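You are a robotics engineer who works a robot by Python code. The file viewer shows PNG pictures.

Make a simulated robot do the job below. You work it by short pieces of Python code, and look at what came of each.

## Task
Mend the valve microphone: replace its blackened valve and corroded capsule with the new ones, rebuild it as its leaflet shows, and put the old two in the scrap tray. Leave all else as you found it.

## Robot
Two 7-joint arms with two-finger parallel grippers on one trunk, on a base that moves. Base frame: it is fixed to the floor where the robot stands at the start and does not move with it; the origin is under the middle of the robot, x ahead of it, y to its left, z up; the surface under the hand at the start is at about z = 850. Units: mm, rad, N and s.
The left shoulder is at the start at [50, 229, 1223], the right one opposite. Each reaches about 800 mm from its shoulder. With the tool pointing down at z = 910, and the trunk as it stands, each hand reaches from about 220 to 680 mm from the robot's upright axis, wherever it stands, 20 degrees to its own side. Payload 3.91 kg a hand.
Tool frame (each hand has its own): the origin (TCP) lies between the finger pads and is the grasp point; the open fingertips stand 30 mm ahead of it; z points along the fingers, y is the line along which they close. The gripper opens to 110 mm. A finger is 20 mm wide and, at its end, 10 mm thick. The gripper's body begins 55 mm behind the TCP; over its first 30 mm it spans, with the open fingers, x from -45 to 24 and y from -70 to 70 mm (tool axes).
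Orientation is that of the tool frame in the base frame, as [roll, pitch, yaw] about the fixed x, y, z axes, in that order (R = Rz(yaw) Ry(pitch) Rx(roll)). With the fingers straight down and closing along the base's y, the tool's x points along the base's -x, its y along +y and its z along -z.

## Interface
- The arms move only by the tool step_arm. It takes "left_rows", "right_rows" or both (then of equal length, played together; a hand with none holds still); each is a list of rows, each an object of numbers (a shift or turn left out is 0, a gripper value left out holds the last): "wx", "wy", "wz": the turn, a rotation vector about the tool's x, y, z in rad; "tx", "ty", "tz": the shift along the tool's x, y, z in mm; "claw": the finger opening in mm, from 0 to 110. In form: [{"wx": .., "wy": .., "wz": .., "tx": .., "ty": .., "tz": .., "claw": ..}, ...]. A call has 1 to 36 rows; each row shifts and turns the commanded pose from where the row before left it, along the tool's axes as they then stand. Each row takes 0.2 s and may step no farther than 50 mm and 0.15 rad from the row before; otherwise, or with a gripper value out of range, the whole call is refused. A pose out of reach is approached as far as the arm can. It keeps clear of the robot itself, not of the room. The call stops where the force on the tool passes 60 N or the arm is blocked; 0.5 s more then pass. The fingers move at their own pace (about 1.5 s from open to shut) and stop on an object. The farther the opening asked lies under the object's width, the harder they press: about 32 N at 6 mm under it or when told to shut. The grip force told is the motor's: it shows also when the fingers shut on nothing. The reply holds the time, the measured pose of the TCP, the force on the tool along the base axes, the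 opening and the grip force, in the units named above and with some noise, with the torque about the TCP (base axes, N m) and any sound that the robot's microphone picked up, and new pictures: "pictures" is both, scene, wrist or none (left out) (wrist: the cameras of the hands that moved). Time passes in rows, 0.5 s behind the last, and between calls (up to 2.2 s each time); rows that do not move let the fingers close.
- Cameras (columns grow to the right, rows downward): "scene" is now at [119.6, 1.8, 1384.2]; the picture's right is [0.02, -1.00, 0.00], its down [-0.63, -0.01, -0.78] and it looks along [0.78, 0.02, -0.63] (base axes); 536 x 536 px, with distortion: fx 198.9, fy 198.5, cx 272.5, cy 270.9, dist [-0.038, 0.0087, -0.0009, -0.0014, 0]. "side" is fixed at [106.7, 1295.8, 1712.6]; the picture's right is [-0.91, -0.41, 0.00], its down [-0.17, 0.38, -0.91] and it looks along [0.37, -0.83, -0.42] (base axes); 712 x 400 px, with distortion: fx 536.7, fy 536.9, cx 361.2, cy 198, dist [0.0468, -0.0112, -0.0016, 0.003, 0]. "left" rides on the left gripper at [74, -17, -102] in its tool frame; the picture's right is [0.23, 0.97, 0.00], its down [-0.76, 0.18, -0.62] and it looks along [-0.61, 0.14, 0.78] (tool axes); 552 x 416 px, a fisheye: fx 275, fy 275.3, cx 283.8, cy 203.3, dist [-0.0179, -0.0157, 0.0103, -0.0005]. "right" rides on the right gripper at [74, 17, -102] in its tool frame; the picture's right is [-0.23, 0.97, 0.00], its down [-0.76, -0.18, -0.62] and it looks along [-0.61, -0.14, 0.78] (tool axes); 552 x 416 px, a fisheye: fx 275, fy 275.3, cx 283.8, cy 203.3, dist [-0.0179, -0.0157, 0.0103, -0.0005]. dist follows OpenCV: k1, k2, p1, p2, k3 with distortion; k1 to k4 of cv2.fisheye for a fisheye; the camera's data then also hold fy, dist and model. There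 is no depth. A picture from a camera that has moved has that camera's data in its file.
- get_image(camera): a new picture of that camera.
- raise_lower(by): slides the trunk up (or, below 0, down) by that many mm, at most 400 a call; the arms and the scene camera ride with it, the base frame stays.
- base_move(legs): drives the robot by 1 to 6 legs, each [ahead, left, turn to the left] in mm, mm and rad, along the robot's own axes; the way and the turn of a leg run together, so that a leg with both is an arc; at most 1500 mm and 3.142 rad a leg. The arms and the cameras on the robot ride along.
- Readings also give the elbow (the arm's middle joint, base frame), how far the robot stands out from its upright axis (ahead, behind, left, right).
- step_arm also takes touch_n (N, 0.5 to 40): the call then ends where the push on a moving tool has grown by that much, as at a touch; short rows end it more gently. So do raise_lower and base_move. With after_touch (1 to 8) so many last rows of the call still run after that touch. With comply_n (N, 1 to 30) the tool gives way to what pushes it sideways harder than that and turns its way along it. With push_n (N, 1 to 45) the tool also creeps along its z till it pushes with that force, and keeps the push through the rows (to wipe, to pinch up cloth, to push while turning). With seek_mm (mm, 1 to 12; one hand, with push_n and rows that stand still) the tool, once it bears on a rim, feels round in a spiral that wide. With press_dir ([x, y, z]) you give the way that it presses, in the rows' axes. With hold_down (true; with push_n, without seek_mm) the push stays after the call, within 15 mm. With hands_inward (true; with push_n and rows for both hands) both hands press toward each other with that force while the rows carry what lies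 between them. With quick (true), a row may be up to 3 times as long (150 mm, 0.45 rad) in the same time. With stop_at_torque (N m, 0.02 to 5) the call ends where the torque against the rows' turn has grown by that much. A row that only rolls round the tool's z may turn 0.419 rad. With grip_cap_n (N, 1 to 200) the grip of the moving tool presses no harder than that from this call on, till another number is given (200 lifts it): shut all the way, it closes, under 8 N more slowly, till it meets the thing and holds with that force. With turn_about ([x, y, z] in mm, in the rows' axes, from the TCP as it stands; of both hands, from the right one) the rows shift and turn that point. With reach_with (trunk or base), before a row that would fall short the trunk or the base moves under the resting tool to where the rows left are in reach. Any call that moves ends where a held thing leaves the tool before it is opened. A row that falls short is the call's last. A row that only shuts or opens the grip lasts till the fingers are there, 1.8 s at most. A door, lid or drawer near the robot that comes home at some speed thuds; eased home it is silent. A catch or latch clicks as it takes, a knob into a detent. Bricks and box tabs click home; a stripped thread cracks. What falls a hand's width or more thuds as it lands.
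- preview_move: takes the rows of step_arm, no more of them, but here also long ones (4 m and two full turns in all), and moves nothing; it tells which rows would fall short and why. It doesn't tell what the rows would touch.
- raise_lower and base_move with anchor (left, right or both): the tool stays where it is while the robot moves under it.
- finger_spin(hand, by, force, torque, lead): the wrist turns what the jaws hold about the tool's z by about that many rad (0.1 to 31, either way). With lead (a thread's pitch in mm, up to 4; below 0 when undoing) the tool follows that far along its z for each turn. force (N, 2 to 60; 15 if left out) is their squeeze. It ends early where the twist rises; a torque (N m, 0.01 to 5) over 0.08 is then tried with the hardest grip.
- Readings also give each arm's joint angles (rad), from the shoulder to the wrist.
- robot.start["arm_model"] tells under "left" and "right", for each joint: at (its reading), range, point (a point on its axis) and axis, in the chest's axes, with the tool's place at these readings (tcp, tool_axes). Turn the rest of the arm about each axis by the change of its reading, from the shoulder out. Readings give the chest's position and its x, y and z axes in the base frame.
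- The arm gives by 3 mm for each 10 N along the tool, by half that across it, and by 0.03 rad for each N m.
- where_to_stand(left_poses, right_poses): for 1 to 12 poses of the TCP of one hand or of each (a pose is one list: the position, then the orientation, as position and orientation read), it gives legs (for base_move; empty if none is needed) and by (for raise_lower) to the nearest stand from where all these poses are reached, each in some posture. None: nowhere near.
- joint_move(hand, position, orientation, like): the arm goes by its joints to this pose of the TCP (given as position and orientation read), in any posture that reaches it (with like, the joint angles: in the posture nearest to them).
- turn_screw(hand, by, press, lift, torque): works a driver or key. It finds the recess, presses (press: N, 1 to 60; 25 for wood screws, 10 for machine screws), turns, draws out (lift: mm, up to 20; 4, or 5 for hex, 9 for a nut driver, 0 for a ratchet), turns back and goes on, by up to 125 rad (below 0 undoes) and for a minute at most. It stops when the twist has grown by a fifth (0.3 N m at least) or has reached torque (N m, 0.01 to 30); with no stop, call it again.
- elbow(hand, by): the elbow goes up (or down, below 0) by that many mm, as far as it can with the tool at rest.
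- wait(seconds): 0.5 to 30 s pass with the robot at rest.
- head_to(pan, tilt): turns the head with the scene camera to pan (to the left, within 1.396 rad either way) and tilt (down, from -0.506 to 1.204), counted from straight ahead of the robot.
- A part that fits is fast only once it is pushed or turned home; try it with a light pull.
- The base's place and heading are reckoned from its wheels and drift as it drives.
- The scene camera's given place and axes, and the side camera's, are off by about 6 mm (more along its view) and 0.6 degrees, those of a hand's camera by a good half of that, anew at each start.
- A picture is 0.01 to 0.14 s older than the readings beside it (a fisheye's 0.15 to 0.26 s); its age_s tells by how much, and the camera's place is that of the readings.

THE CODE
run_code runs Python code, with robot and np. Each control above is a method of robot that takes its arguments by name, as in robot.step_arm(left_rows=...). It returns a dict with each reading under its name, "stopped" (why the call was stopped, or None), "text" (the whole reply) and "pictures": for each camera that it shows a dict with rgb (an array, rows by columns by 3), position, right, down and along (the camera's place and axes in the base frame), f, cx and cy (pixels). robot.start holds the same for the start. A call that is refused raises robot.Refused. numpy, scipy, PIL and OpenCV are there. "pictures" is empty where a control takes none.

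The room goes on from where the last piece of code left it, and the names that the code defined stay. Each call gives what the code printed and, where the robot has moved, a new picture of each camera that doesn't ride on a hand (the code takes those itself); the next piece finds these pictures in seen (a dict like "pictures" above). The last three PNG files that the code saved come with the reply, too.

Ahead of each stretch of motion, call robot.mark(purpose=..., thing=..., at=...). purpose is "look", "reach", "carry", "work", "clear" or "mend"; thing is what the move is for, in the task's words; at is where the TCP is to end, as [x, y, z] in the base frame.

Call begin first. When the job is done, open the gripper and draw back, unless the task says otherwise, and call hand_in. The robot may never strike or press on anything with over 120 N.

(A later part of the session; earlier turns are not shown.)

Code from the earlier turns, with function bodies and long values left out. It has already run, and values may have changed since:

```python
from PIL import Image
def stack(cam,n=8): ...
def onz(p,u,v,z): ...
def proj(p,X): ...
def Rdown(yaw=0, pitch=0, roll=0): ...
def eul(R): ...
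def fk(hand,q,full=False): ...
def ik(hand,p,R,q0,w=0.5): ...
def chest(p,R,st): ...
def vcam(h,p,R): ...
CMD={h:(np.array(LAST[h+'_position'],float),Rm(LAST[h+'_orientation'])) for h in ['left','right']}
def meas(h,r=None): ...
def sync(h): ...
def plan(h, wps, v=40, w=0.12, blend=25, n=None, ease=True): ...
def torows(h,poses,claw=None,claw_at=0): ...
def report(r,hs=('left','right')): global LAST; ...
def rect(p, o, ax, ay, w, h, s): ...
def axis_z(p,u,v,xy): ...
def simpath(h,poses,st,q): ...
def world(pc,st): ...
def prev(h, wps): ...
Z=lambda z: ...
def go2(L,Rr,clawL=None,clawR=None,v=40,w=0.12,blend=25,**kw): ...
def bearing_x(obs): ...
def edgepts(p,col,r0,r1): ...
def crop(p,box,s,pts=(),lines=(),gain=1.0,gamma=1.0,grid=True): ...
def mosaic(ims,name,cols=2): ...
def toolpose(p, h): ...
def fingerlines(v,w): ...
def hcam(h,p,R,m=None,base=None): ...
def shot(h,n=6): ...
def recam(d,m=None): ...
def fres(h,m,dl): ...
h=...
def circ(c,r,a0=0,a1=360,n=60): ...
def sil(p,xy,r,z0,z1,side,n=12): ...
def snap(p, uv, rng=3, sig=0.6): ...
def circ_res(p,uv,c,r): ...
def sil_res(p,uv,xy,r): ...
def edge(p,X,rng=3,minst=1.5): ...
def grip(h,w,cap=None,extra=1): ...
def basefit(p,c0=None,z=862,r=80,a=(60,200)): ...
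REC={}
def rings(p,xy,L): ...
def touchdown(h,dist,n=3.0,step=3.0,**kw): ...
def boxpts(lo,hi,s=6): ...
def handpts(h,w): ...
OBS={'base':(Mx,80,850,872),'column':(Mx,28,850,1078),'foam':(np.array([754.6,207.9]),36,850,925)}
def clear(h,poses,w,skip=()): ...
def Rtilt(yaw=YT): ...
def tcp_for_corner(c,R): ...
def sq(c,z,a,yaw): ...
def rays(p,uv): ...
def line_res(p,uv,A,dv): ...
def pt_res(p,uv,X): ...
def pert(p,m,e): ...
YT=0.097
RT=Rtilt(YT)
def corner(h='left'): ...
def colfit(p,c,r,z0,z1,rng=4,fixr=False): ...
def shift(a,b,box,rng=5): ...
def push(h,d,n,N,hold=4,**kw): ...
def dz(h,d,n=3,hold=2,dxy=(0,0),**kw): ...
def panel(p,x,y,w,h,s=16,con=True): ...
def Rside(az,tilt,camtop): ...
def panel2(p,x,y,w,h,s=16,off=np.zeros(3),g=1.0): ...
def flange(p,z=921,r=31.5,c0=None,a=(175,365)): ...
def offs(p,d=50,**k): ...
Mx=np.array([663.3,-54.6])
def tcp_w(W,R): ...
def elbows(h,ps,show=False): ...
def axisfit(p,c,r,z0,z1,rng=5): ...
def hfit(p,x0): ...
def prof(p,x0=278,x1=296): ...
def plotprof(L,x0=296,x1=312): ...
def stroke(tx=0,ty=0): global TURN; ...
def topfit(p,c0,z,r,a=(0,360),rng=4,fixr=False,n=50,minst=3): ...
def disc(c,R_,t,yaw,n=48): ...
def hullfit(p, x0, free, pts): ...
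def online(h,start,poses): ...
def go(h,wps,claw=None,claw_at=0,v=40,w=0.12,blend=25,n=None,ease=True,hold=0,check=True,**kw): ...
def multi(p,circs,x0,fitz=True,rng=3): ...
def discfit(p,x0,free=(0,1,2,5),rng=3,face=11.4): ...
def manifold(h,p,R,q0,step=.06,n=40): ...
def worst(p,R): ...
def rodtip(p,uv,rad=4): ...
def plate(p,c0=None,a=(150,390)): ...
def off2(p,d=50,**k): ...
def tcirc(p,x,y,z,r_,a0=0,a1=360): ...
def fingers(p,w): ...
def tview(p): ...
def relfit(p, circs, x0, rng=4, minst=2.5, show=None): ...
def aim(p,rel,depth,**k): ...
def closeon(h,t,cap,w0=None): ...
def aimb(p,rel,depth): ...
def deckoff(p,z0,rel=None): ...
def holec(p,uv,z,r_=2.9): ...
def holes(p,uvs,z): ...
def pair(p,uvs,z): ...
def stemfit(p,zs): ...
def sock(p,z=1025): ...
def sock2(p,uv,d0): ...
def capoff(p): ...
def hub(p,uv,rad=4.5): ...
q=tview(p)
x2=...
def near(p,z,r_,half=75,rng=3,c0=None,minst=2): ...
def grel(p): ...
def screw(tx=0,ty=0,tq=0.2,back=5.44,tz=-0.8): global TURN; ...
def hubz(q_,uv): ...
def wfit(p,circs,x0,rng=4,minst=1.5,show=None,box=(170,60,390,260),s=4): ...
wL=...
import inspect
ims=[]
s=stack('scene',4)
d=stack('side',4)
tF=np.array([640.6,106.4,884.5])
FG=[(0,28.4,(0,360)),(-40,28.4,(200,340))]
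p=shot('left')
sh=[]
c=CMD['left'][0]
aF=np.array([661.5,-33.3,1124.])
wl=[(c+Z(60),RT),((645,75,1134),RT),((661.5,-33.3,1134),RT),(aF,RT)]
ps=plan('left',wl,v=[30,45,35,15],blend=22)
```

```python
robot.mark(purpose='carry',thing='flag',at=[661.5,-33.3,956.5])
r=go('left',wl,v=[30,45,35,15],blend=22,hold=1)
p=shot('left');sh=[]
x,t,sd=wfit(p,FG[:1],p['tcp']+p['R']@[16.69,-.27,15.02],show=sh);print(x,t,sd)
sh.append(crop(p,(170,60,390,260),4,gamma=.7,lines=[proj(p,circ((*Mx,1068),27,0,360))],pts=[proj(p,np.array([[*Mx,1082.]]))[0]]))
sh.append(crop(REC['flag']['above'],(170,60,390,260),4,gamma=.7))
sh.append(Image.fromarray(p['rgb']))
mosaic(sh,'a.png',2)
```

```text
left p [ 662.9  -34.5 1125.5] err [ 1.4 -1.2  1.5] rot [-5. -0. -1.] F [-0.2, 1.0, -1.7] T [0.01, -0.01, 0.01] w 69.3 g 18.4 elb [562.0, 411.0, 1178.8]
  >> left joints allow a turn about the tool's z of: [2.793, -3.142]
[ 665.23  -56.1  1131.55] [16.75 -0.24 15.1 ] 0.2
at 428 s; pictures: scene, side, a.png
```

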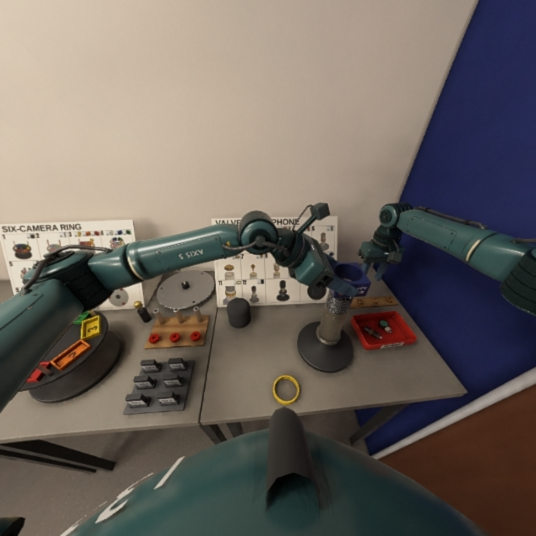

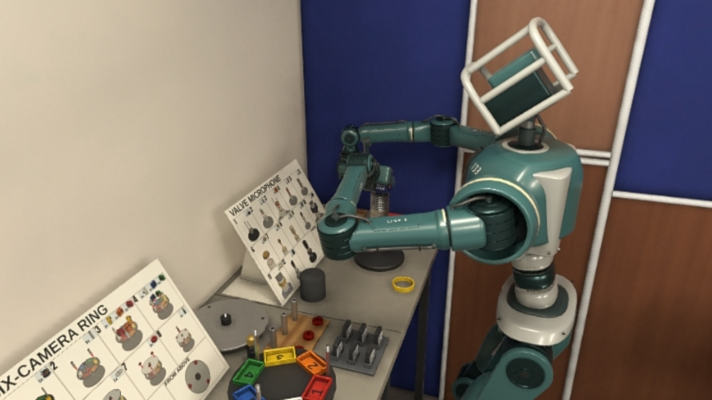

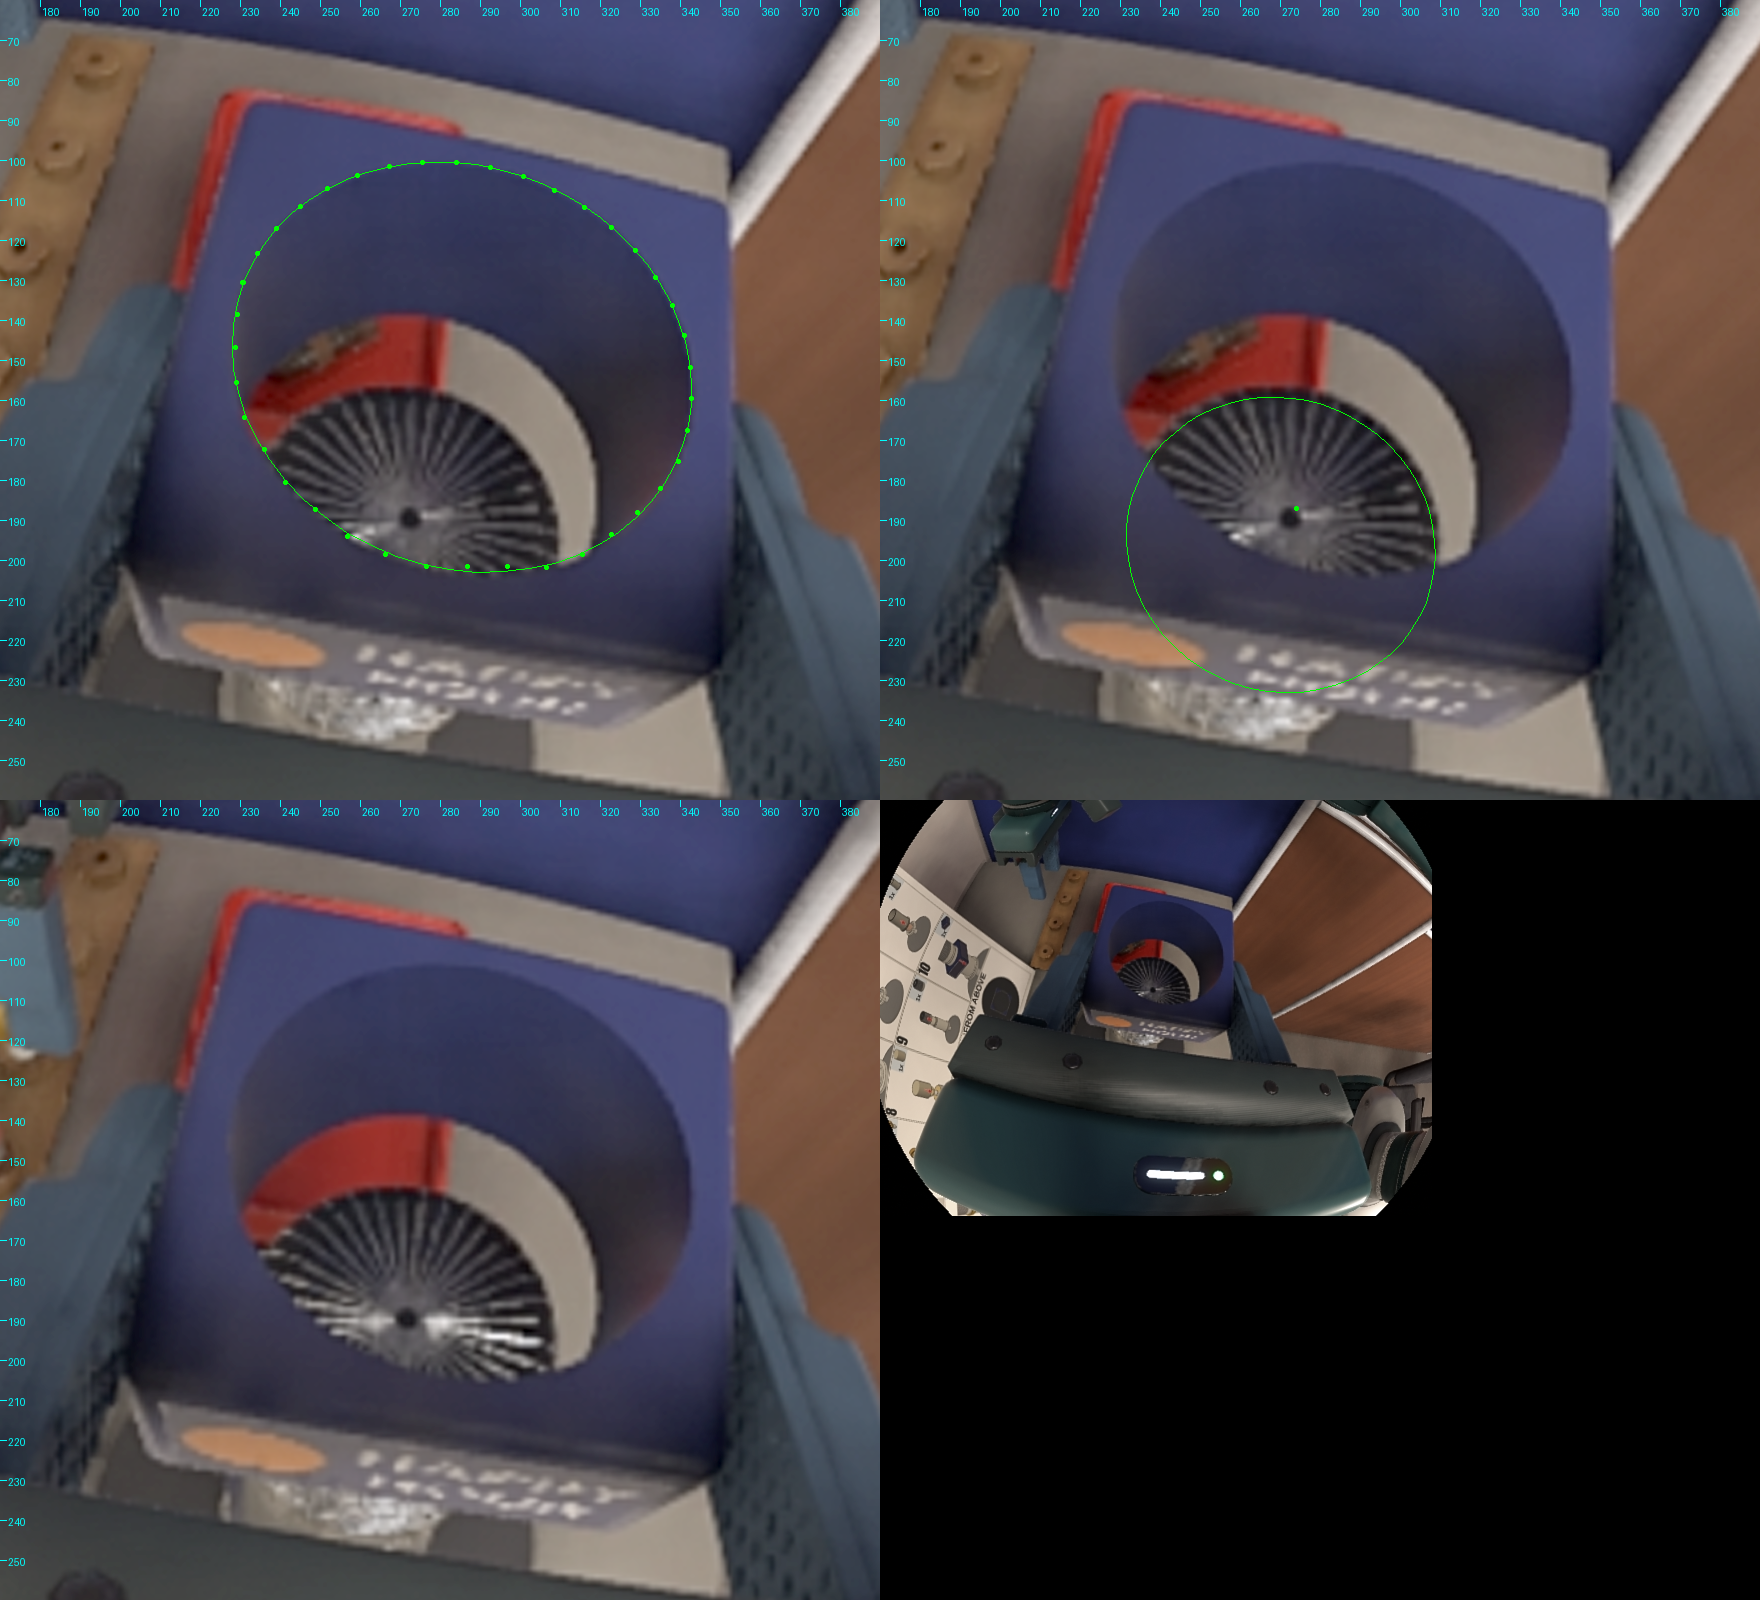

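```python
def hubw(p,uv,z=1082):
    u=hub(p,uv);return onz(p,u,z) if 'onz' in globals() else None,u
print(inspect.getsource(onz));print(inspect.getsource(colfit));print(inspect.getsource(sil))
h,u=hubw(p,(272.4,189.4));print(h,u)
x,t,sd=wfit(p,FG,p['tcp']+p['R']@[16.69,-.27,15.02]);print(x,t,sd, 'off',x[:2]-h[:2])
q=REC['flag']['above'];h2,u2=hubw(q,(271.7,189.8));x2,t2,sd2=wfit(q,FG,q['tcp']+q['R']@[16.69,-.27,15.02]);print(h2,x2,t2,x2[:2]-h2[:2])
```

```text
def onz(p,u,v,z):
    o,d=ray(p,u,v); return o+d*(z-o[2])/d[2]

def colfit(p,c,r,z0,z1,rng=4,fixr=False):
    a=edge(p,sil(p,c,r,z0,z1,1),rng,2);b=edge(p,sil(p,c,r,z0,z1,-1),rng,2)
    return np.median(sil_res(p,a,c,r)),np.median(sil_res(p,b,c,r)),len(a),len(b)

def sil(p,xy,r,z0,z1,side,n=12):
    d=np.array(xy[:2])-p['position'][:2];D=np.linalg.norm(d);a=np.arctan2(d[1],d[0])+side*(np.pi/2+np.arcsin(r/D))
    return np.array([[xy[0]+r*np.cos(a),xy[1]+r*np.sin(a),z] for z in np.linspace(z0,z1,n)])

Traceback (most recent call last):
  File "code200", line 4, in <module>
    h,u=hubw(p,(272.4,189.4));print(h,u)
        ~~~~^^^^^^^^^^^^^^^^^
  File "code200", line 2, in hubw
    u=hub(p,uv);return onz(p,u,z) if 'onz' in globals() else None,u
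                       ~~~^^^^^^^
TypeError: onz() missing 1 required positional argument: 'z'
at 428 s; pictures: none, as the robot has not moved
```

```python
def hubw(p,uv,z=1082):
    u=hub(p,uv);return onz(p,u[0],u[1],z),u
h,u=hubw(p,(272.4,189.4));print(h,u)
x,t,sd=wfit(p,FG,p['tcp']+p['R']@[16.69,-.27,15.02]);print(x,t,sd, 'off',x[:2]-h[:2])
q=REC['flag']['above'];h2,u2=hubw(q,(271.7,189.8));x2,t2,sd2=wfit(q,FG,q['tcp']+q['R']@[16.69,-.27,15.02]);print(h2,x2,t2,x2[:2]-h2[:2])
# base disc / other references
print(p['position'])
for z in (1079,1082,1085): print(z,onz(p,*u,z))
```

```text
[ 664.2   -52.61 1082.  ] (np.float64(272.15), np.float64(189.65))
[ 665.15  -55.99 1131.56] [16.7  -0.18 14.99] 0.2 off [ 0.96 -3.38]
[ 662.99  -53.91 1082.  ] [ 664.32  -54.32 1139.1 ] [16.62 -0.33 14.6 ] [ 1.33 -0.41]
[ 674.18   13.44 1244.14]
1079 [ 664.01  -53.83 1079.  ]
1082 [ 664.2   -52.61 1082.  ]
1085 [ 664.38  -51.39 1085.  ]
at 428 s; pictures: none, as the robot has not moved
```

```python
s=stack('scene',10)
def boxl(c,zt,w=70,hh=40,yaw=YT):
    e1=np.array([np.cos(yaw),np.sin(yaw),0]);e2=np.array([-np.sin(yaw),np.cos(yaw),0]);c=np.array([c[0],c[1],zt])
    P=[c+a*w/2*e1+b*w/2*e2 for a,b in((1,1),(1,-1),(-1,-1),(-1,1),(1,1))]
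    return [np.array(P),np.array(P)-Z(hh)]+[np.array([q,q-Z(hh)]) for q in P[:4]]
print(s['position'])
# flag top hole and column as the scene camera sees them
xf,sdf,e=topfit(s,x[:2],1131.5,28.4,rng=4,fixr=True,minst=1.5);print('hole',xf,sdf)
for z0,z1 in((930,1000),(1015,1060)):
    print('col',z0,colfit(s,Mx,27,z0,z1))
im=crop(s,(310,245,385,350),9,gamma=.7,pts=e,lines=[proj(s,circ((*xf[:2],1131.5),28.4,0,360))]+[proj(s,sil(s,Mx,27,925,1068,k)) for k in(1,-1)])
im2=crop(s,(310,245,385,350),9,gamma=.7)
mosaic([im,im2],'a.png',2)
```

```text
[ 343.7   90.9 1386.6]
hole [660.86 -56.87  28.4 ] 1.22
col 930 (np.float64(-1.0692360076947836), np.float64(2.0817303592009893), 12, 12)
col 1015 (np.float64(0.828146355396548), np.float64(1.6496585664515848), 12, 12)
at 428 s; pictures: a.png
```

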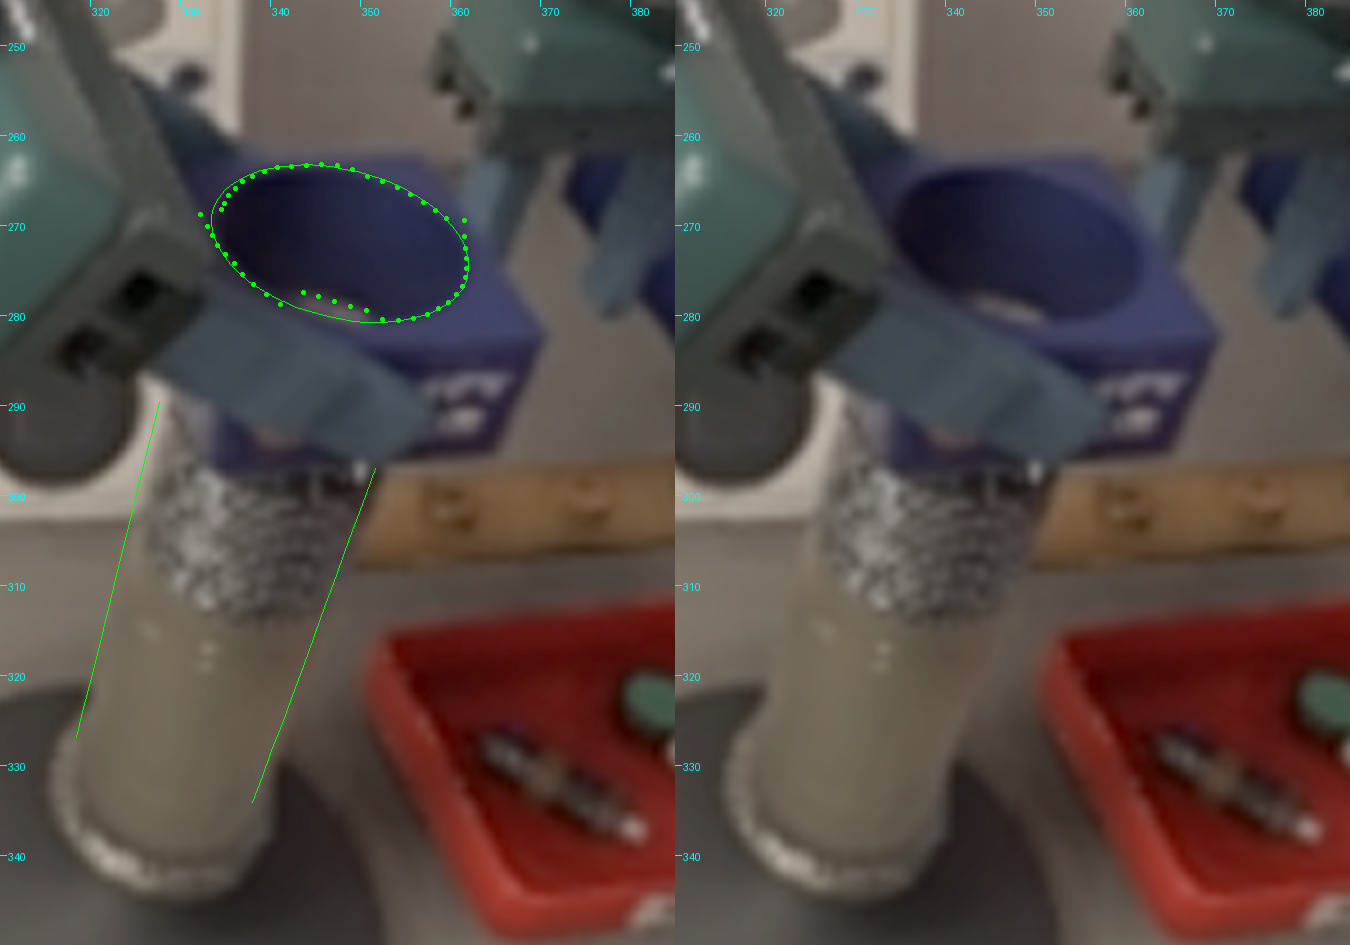

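```python
r=go('left',[((661.1,-31.9,1116),RT),((661.1,-31.9,1103),RT)],n=5,ease=False,touch_n=3,blend=3)
p=shot('left');sh=[]
x,t,sd=wfit(p,FG[:1],p['tcp']+p['R']@[16.69,-.27,15.02]);print(x,t,sd)
u0=proj(p,np.array([[664,-53.5,1082.]]))[0];h,u=hubw(p,u0);print(h,u,'off',x[:2]-h[:2])
sh.append(crop(p,(200,80,370,240),5,gamma=.7,pts=[u]))
sh.append(crop(p,(200,80,370,240),5,gamma=.7,lines=[proj(p,circ((*h[:2],1069),27,0,360)),proj(p,circ((*x[:2],x[2]-40),28.4,0,360))]))
mosaic(sh,'a.png',2)
```

```text
left p [ 661.8  -30.3 1102.7] err [ 0.7  1.6 -0.3] rot [-5.  1. -2.] F [-0.3, -0.7, 0.3] T [0.03, 0.01, 0.0] w 69.3 g 17.8 elb [561.5, 416.1, 1168.5]
  >> left joints allow a turn about the tool's z of: [2.793, -3.142]
[ 664.12  -51.81 1108.83] [16.77 -0.26 14.98] 0.13
[ 663.44  -51.71 1082.  ] (np.float64(279.0085667947443), np.float64(170.19322973829284)) off [ 0.68 -0.11]
at 430 s; pictures: scene, side, a.png
```

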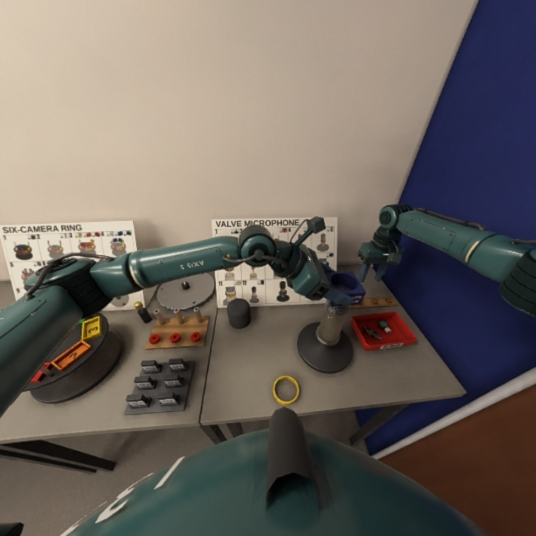

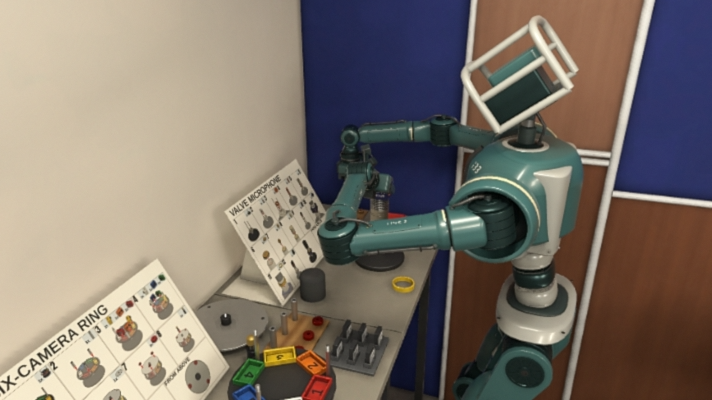

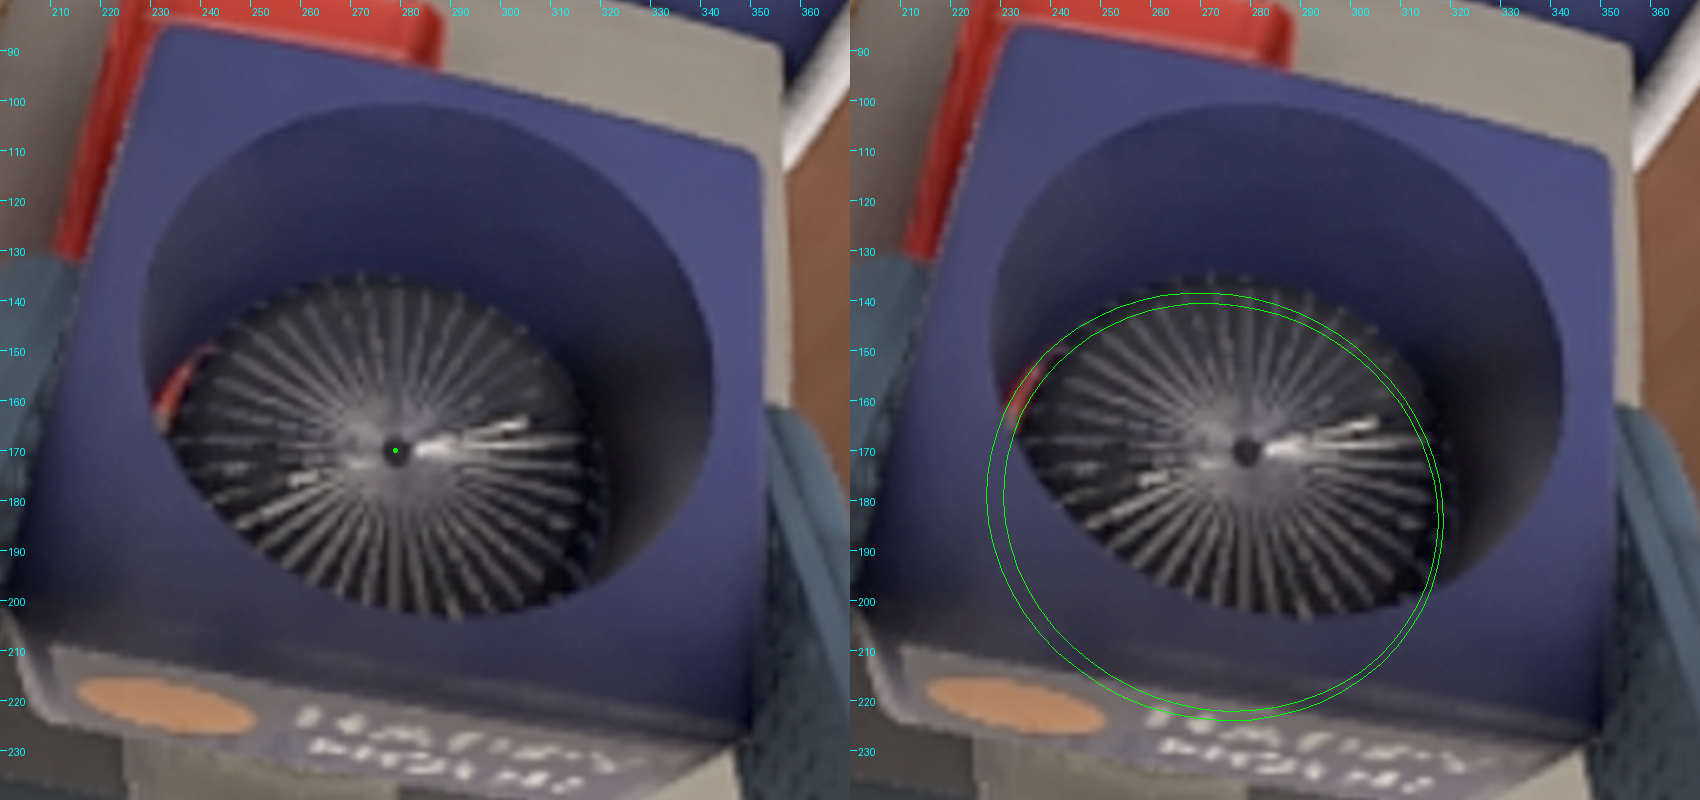

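```python
r=go('left',[((660.7,-32.3,1045),RT)],n=12,ease=False,touch_n=3)
p=shot('left');sh=[]
x=p['tcp']+p['R']@[16.72,-.25,15.0]
u0=proj(p,np.array([[663.5,-52.5,1082.]]))[0];h,u=hubw(p,u0);print(x,h,u,'off',x[:2]-h[:2])
sh.append(crop(p,(200,60,370,240),5,gamma=.7,pts=[u]))
sh.append(crop(p,(200,60,370,240),5,gamma=.7,lines=[proj(p,circ((*h[:2],x[2]),27,0,360)),proj(p,circ((*x[:2],x[2]),28.4,0,360))]))
mosaic(sh,'a.png',2)
```

```text
left p [ 661.3  -31.5 1044.8] err [ 0.6  0.8 -0.2] rot [-5.  1. -2.] F [0.0, -0.2, -0.9] T [-0.03, 0.01, -0.02] w 69.3 g 17.7 elb [552.3, 414.6, 1138.6]
  >> left joints allow a turn about the tool's z of: [2.618, -3.316]
[ 663.6   -53.   1050.87] [ 663.4   -53.07 1082.  ] (np.float64(304.8712712506354), np.float64(108.03621467049713)) off [0.2  0.06]
at 432 s; pictures: scene, side, a.png
```

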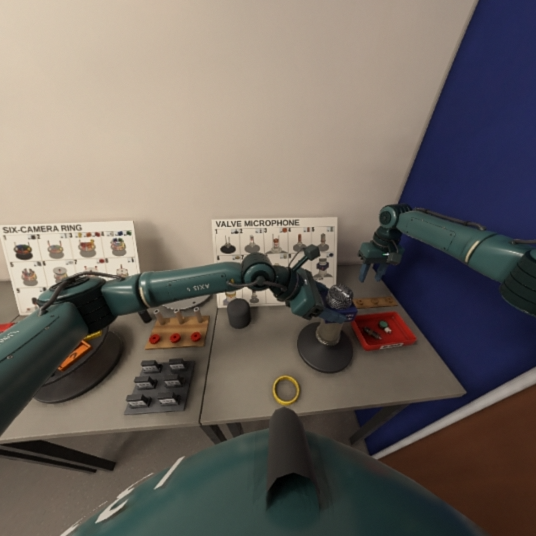

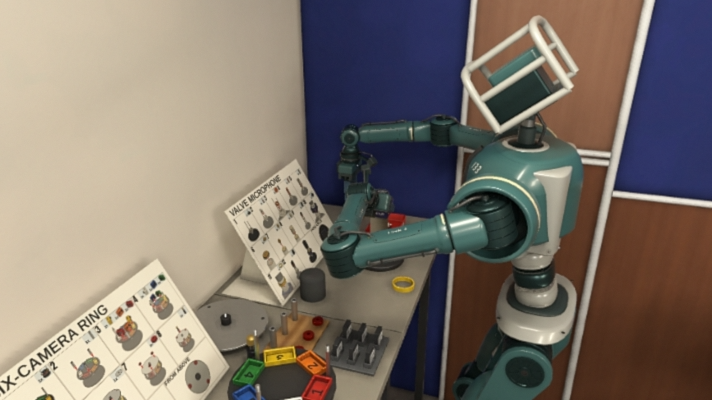

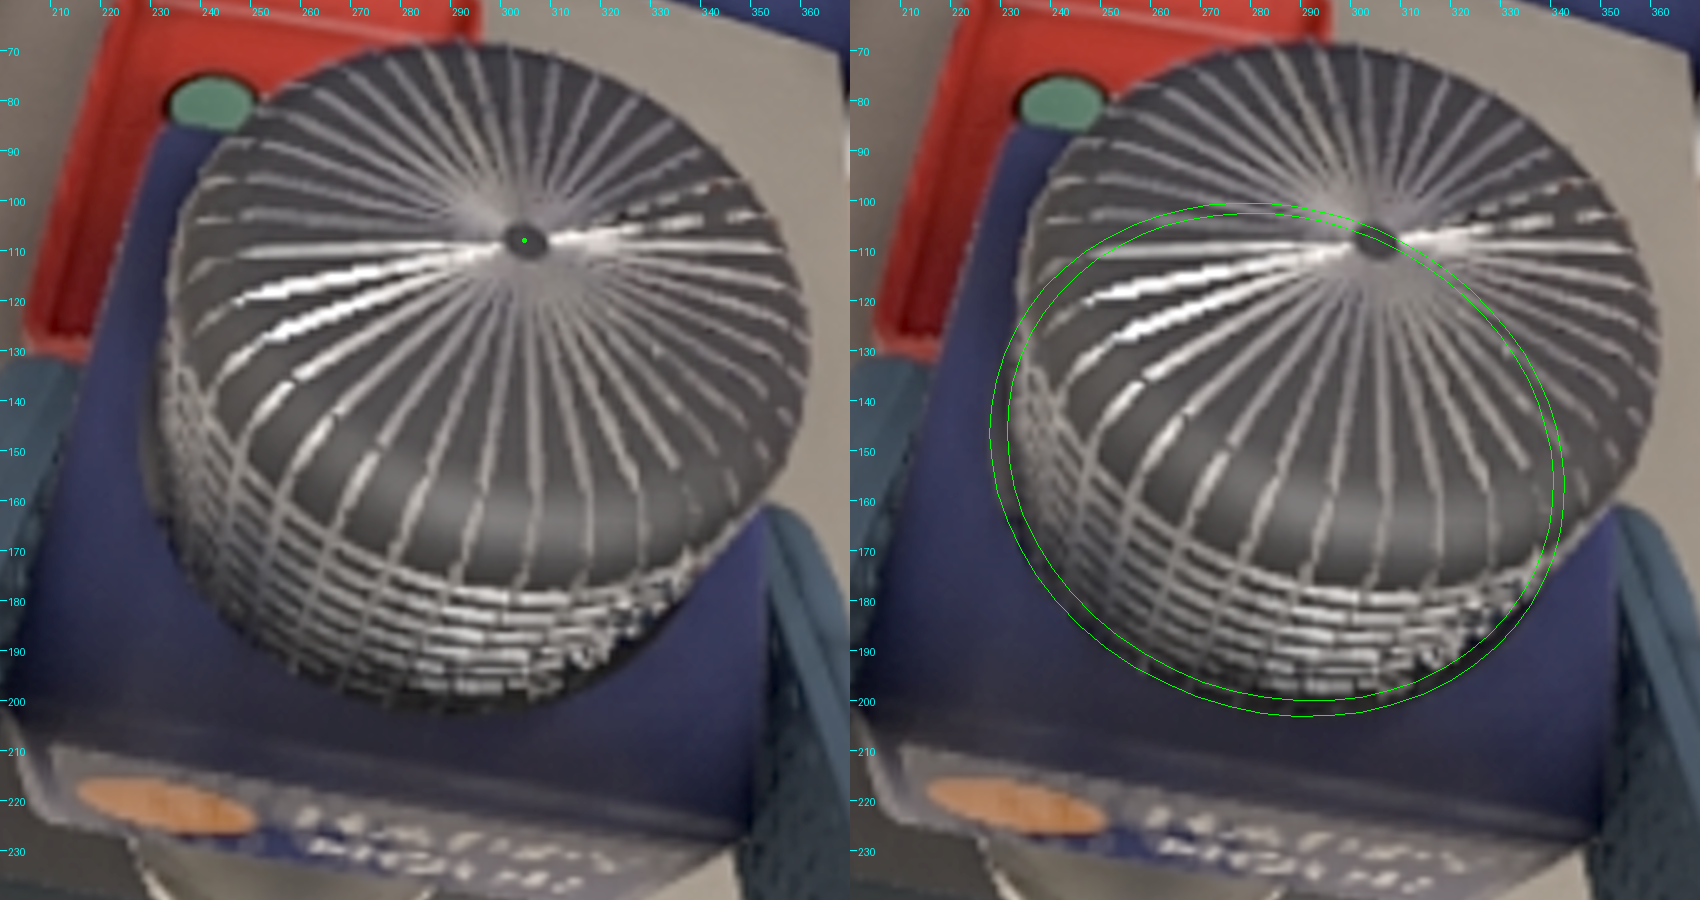

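```python
r=go('left',[((660.9,-33.3,962),RT),((660.9,-33.3,951),RT)],v=[5,2.5],ease=False,touch_n=3.5,blend=1)
p=shot('left');sh=[]
print(robot.wait(seconds=0.5)['left_wrist_force'] if False else '')
sh.append(crop(p,(170,0,470,260),3,gamma=.7));sh.append(crop(REC['flag']['img'],(170,0,470,260),3,gamma=.7))
mosaic(sh,'a.png',2)
```

```text
STOPPED: stopped in row 22 (left hand): the force on the tool changed by as much as was asked; the commanded pose now lies on the row's line, as far along as the tool got
left p [661.7 -33.  955.8] err [0.8 0.3 0. ] rot [-5. -0. -3.] F [0.3, 0.6, 0.6] T [-0.01, -0.01, 0.01] w 69.3 g 17.2 elb [538.2, 408.2, 1092.3]
  >> left joints allow a turn about the tool's z of: [2.443, -3.491] | stopped in row 22 (left hand): the force on the tool changed by as much as was asked; the commanded pose now lies on the row's line, as far along as the tool got
at 437 s; pictures: scene, side, a.png
```

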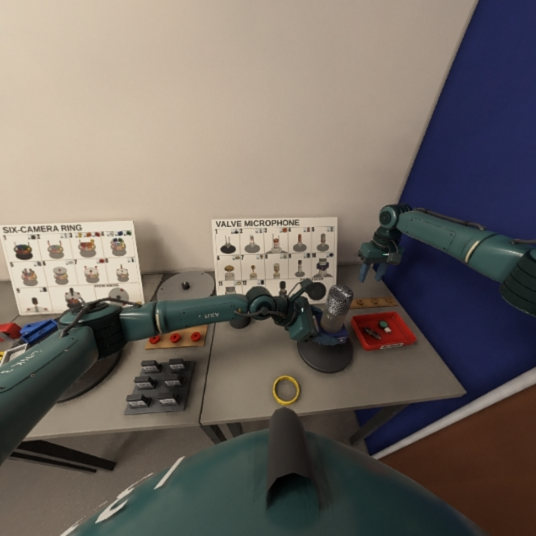

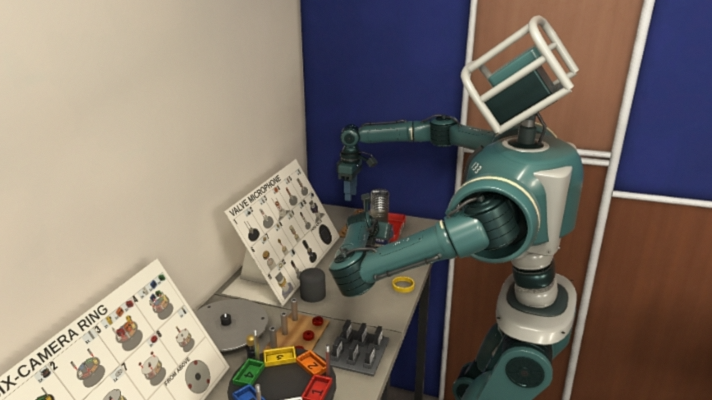

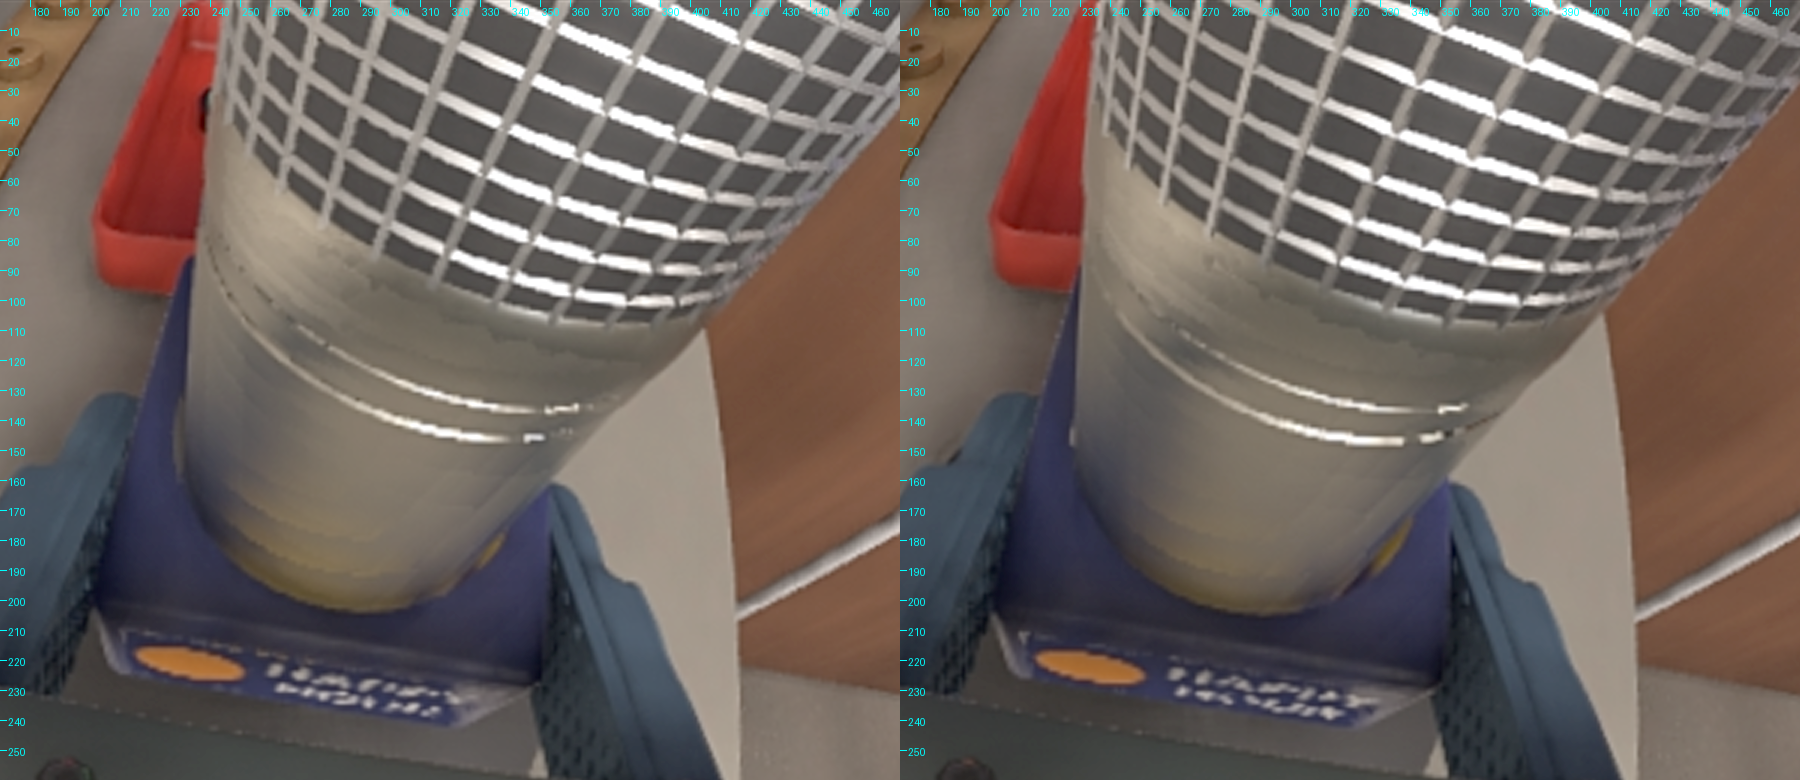

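```python
REC['flag']['done']=p
q=REC['ring']['timg'];sh=[]
print(q['tcp'])
for rr,a in((31.1,(180,360)),(28.3,(0,360))):
    print(topfit(q,(538.5,61.5),865,rr,a=a,rng=3)[:2])
RG=[(0,31.1,(170,370)),(0,28.3,(0,180)),(-14,28.3,(215,325)),(-14,31.1,(35,145))]
print(wfit(q,RG,(538.5,61.5,865),rng=3,show=sh,box=(200,100,360,250),s=5))
print(wfit(REC['ring']['oimg'],RG,(538.5,61.5,865),rng=3,show=sh,box=(200,100,360,250),s=5))
sh.append(crop(REC['ring']['above'],(200,100,360,250),5,gamma=.7));sh.append(crop(REC['ring']['img'],(200,100,360,250),5,gamma=.7))
mosaic(sh,'a.png',2)
c=CMD['left'][0];tR=np.array([536.3,81.7,880.4])
wl=[(c+[-5,52,22],RT),((590,85,965),RT),(tR+[0,6,45],RT),(tR+Z(3),RT)]
ps=plan('left',wl,v=[22,40,35,16],blend=20)
print(len(ps));print(np.array([q[0] for q in ps]).round(1))
print(robot.preview_move(left_rows=torows('left',ps,None,0))['text'])
print(OBS)
```

```text
[536.3  81.7 880.4]
(array([538.44,  62.55,  31.43]), 0.08)
(array([538.41,  62.36,  28.34]), 0.11)
(array([538.45,  63.02, 866.53]), array([-1.51, -0.23, 23.32]), 0.23)
(array([538.4 ,  63.28, 865.18]), array([-0.91, -0.18, 24.16]), 0.25)
12
[[660.3 -27.6 958.2]
 [659.1 -14.1 963.9]
 [656.8   6.3 972.3]
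 [646.1  28.1 975.7]
 [621.8  53.  971.2]
 [595.7  78.  965.4]
 [568.6  86.1 949.2]
 [546.4  87.1 932. ]
 [537.5  86.1 915.8]
 [536.3  83.8 898.4]
 [536.3  82.3 887.9]
 [536.3  81.7 883.4]]
every row is in reach
{'base': (array([663.08, -53.96]), 80, 850, 872), 'column': (array([663.3, -54.6]), 27, 850, 1082), 'foam': (array([754.6, 207.9]), 36, 850, 925), 'ring': (array([538.5,  62. ]), 32, 850, 866), 'flag': (array([643.5,  86. ]), 42, 850, 895), 'tray': (array([ 700., -240.]), 100, 850, 890), 'valveN': (array([ 831. , -155.8]), 11, 850, 914), 'capsN': (array([ 835.2, -213.8]), 16, 850, 908), 'plate': (array([663.3, -54.6]), 32, 850, 922)}
at 437 s; pictures: scene, side, a.png
```

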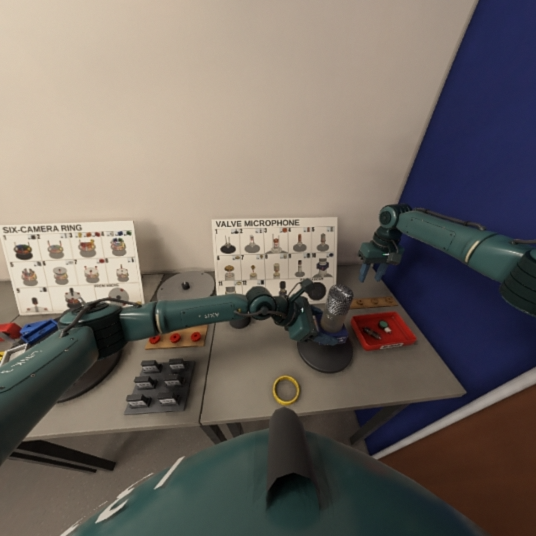

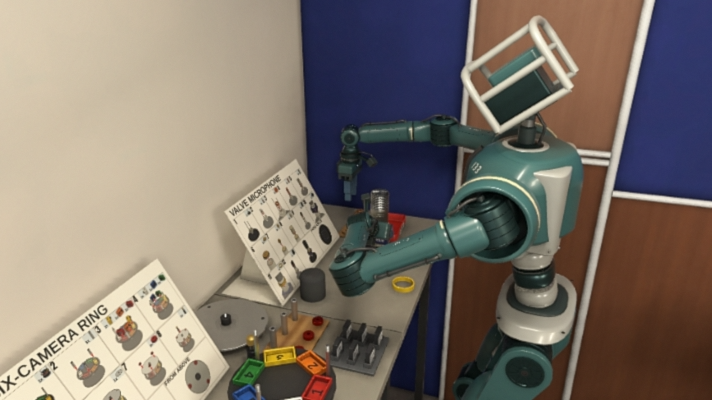

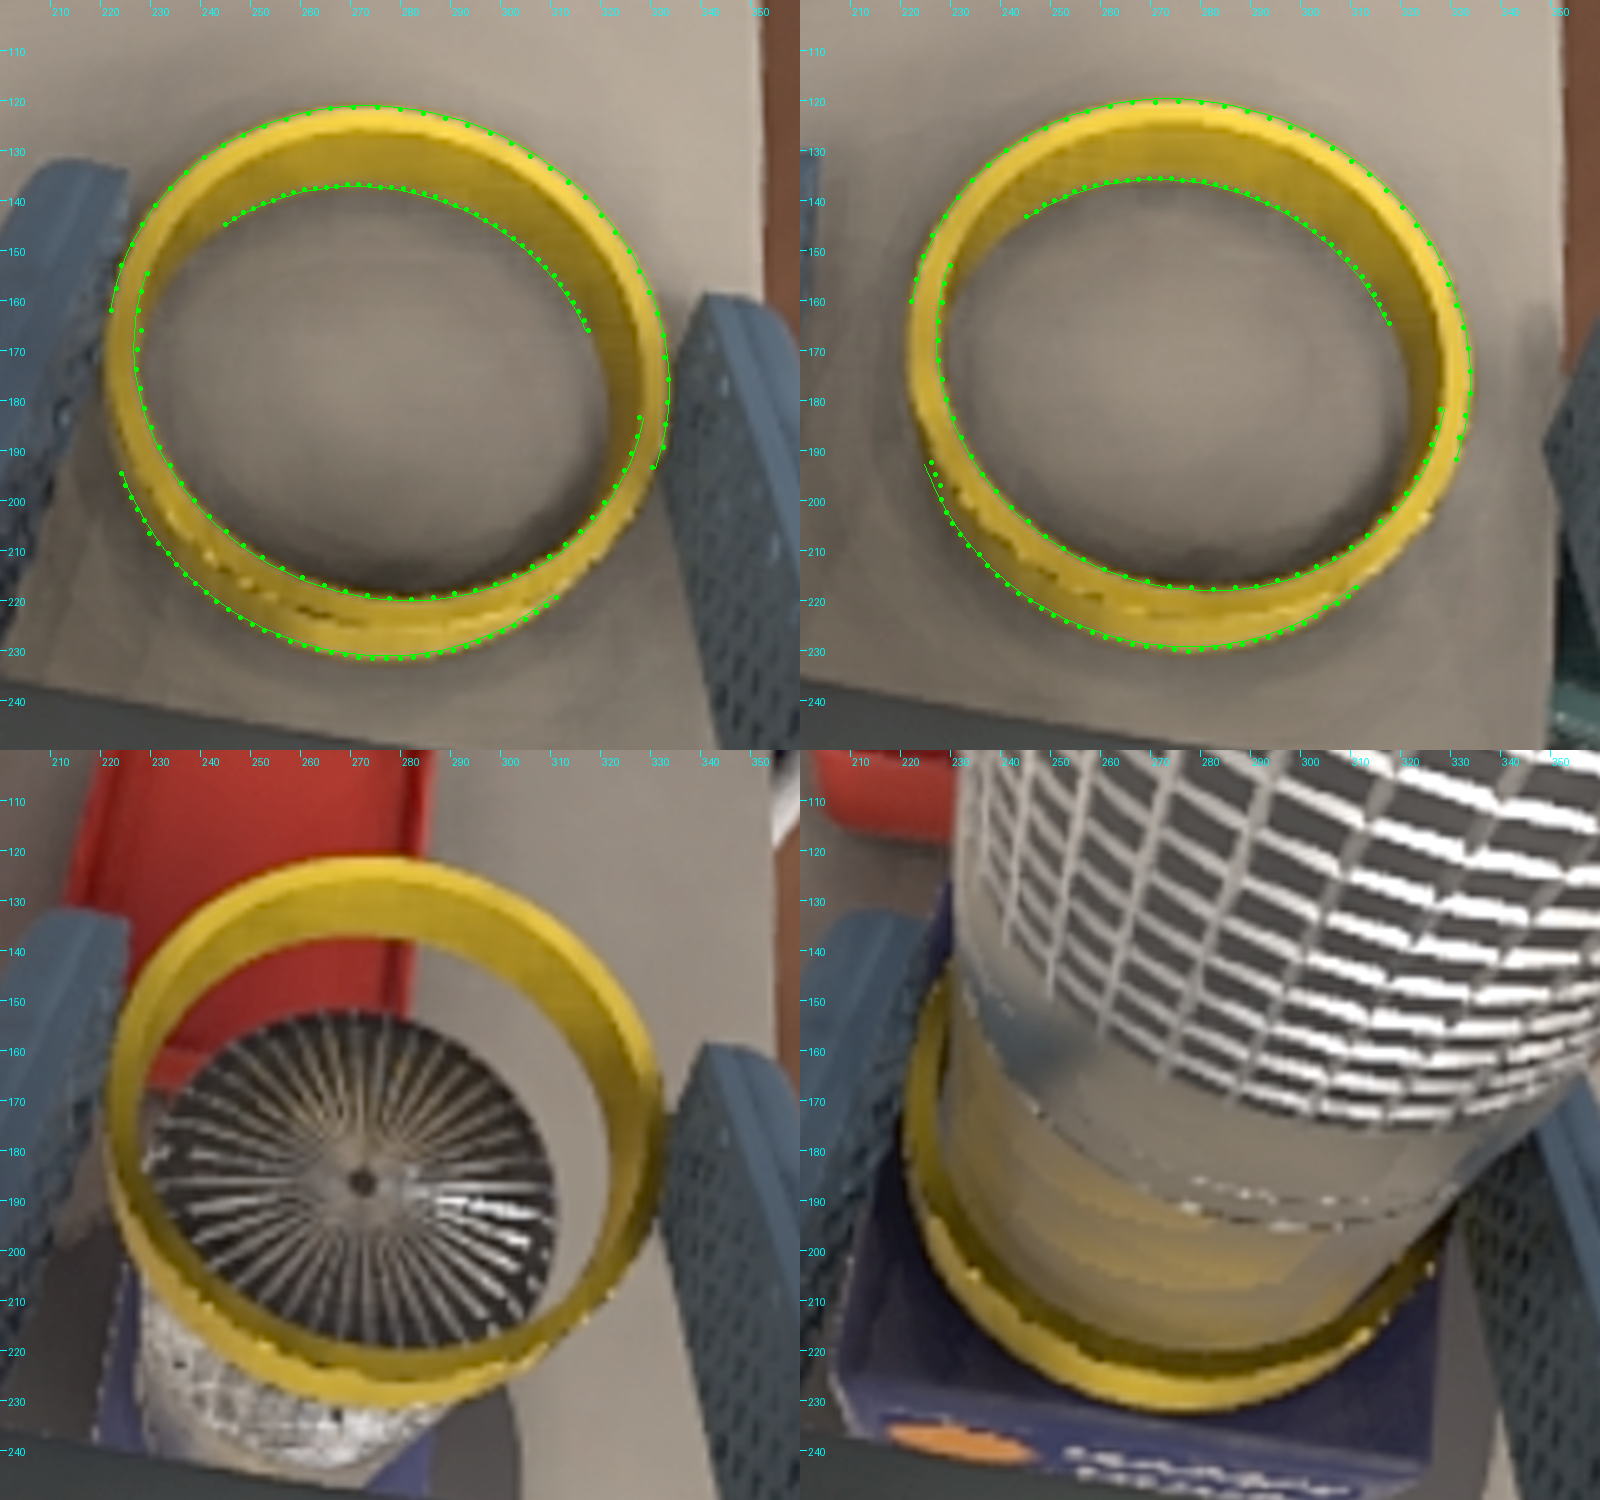

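```python
robot.mark(purpose='clear',thing='flag',at=(c+[-5,52,22]).round(1).tolist())
r=grip('left',80,extra=0)
REC['flag']['rel']=shot('left')
robot.mark(purpose='reach',thing='ring',at=tR.tolist())
r=go('left',wl,v=[22,40,35,16],blend=20,hold=1)
p=shot('left');sh=[]
RG=[(0,31.3,(170,370)),(0,28.2,(0,180)),(-14,28.2,(215,325)),(-14,31.3,(35,145))]
print(wfit(p,RG,(538,62,865),rng=5,show=sh,box=(200,100,360,250),s=5))
print(wfit(REC['ring']['timg'],RG,(538.5,62.5,865),rng=3))
sh.append(Image.fromarray(p['rgb']))
mosaic(sh,'a.png',2)
```

```text
left p [661.6 -33.  955.7] err [ 0.7  0.3 -0.1] rot [-5. -0. -3.] F [0.6, 0.5, 0.4] T [-0.02, -0.02, -0.01] w 80.6 g 0.1 elb [538.2, 408.2, 1092.3]
  >> left joints allow a turn about the tool's z of: [2.443, -3.491]
left p [537.   81.9 883.1] err [ 0.7  0.2 -0.3] rot [-5. -0. -3.] F [-0.2, 0.3, -1.1] T [-0.01, -0.01, -0.01] w 80.6 g 0.0 elb [442.5, 519.7, 1067.0]
  >> left joints allow a turn about the tool's z of: [3.665, -4.014]
(array([540.5 ,  62.71, 864.13]), array([-5.59, -1.68, 26.58]), 0.26)
(array([538.42,  62.87, 866.27]), array([-1.65, -0.19, 23.58]), 0.25)
at 441 s; pictures: scene, side, a.png
```

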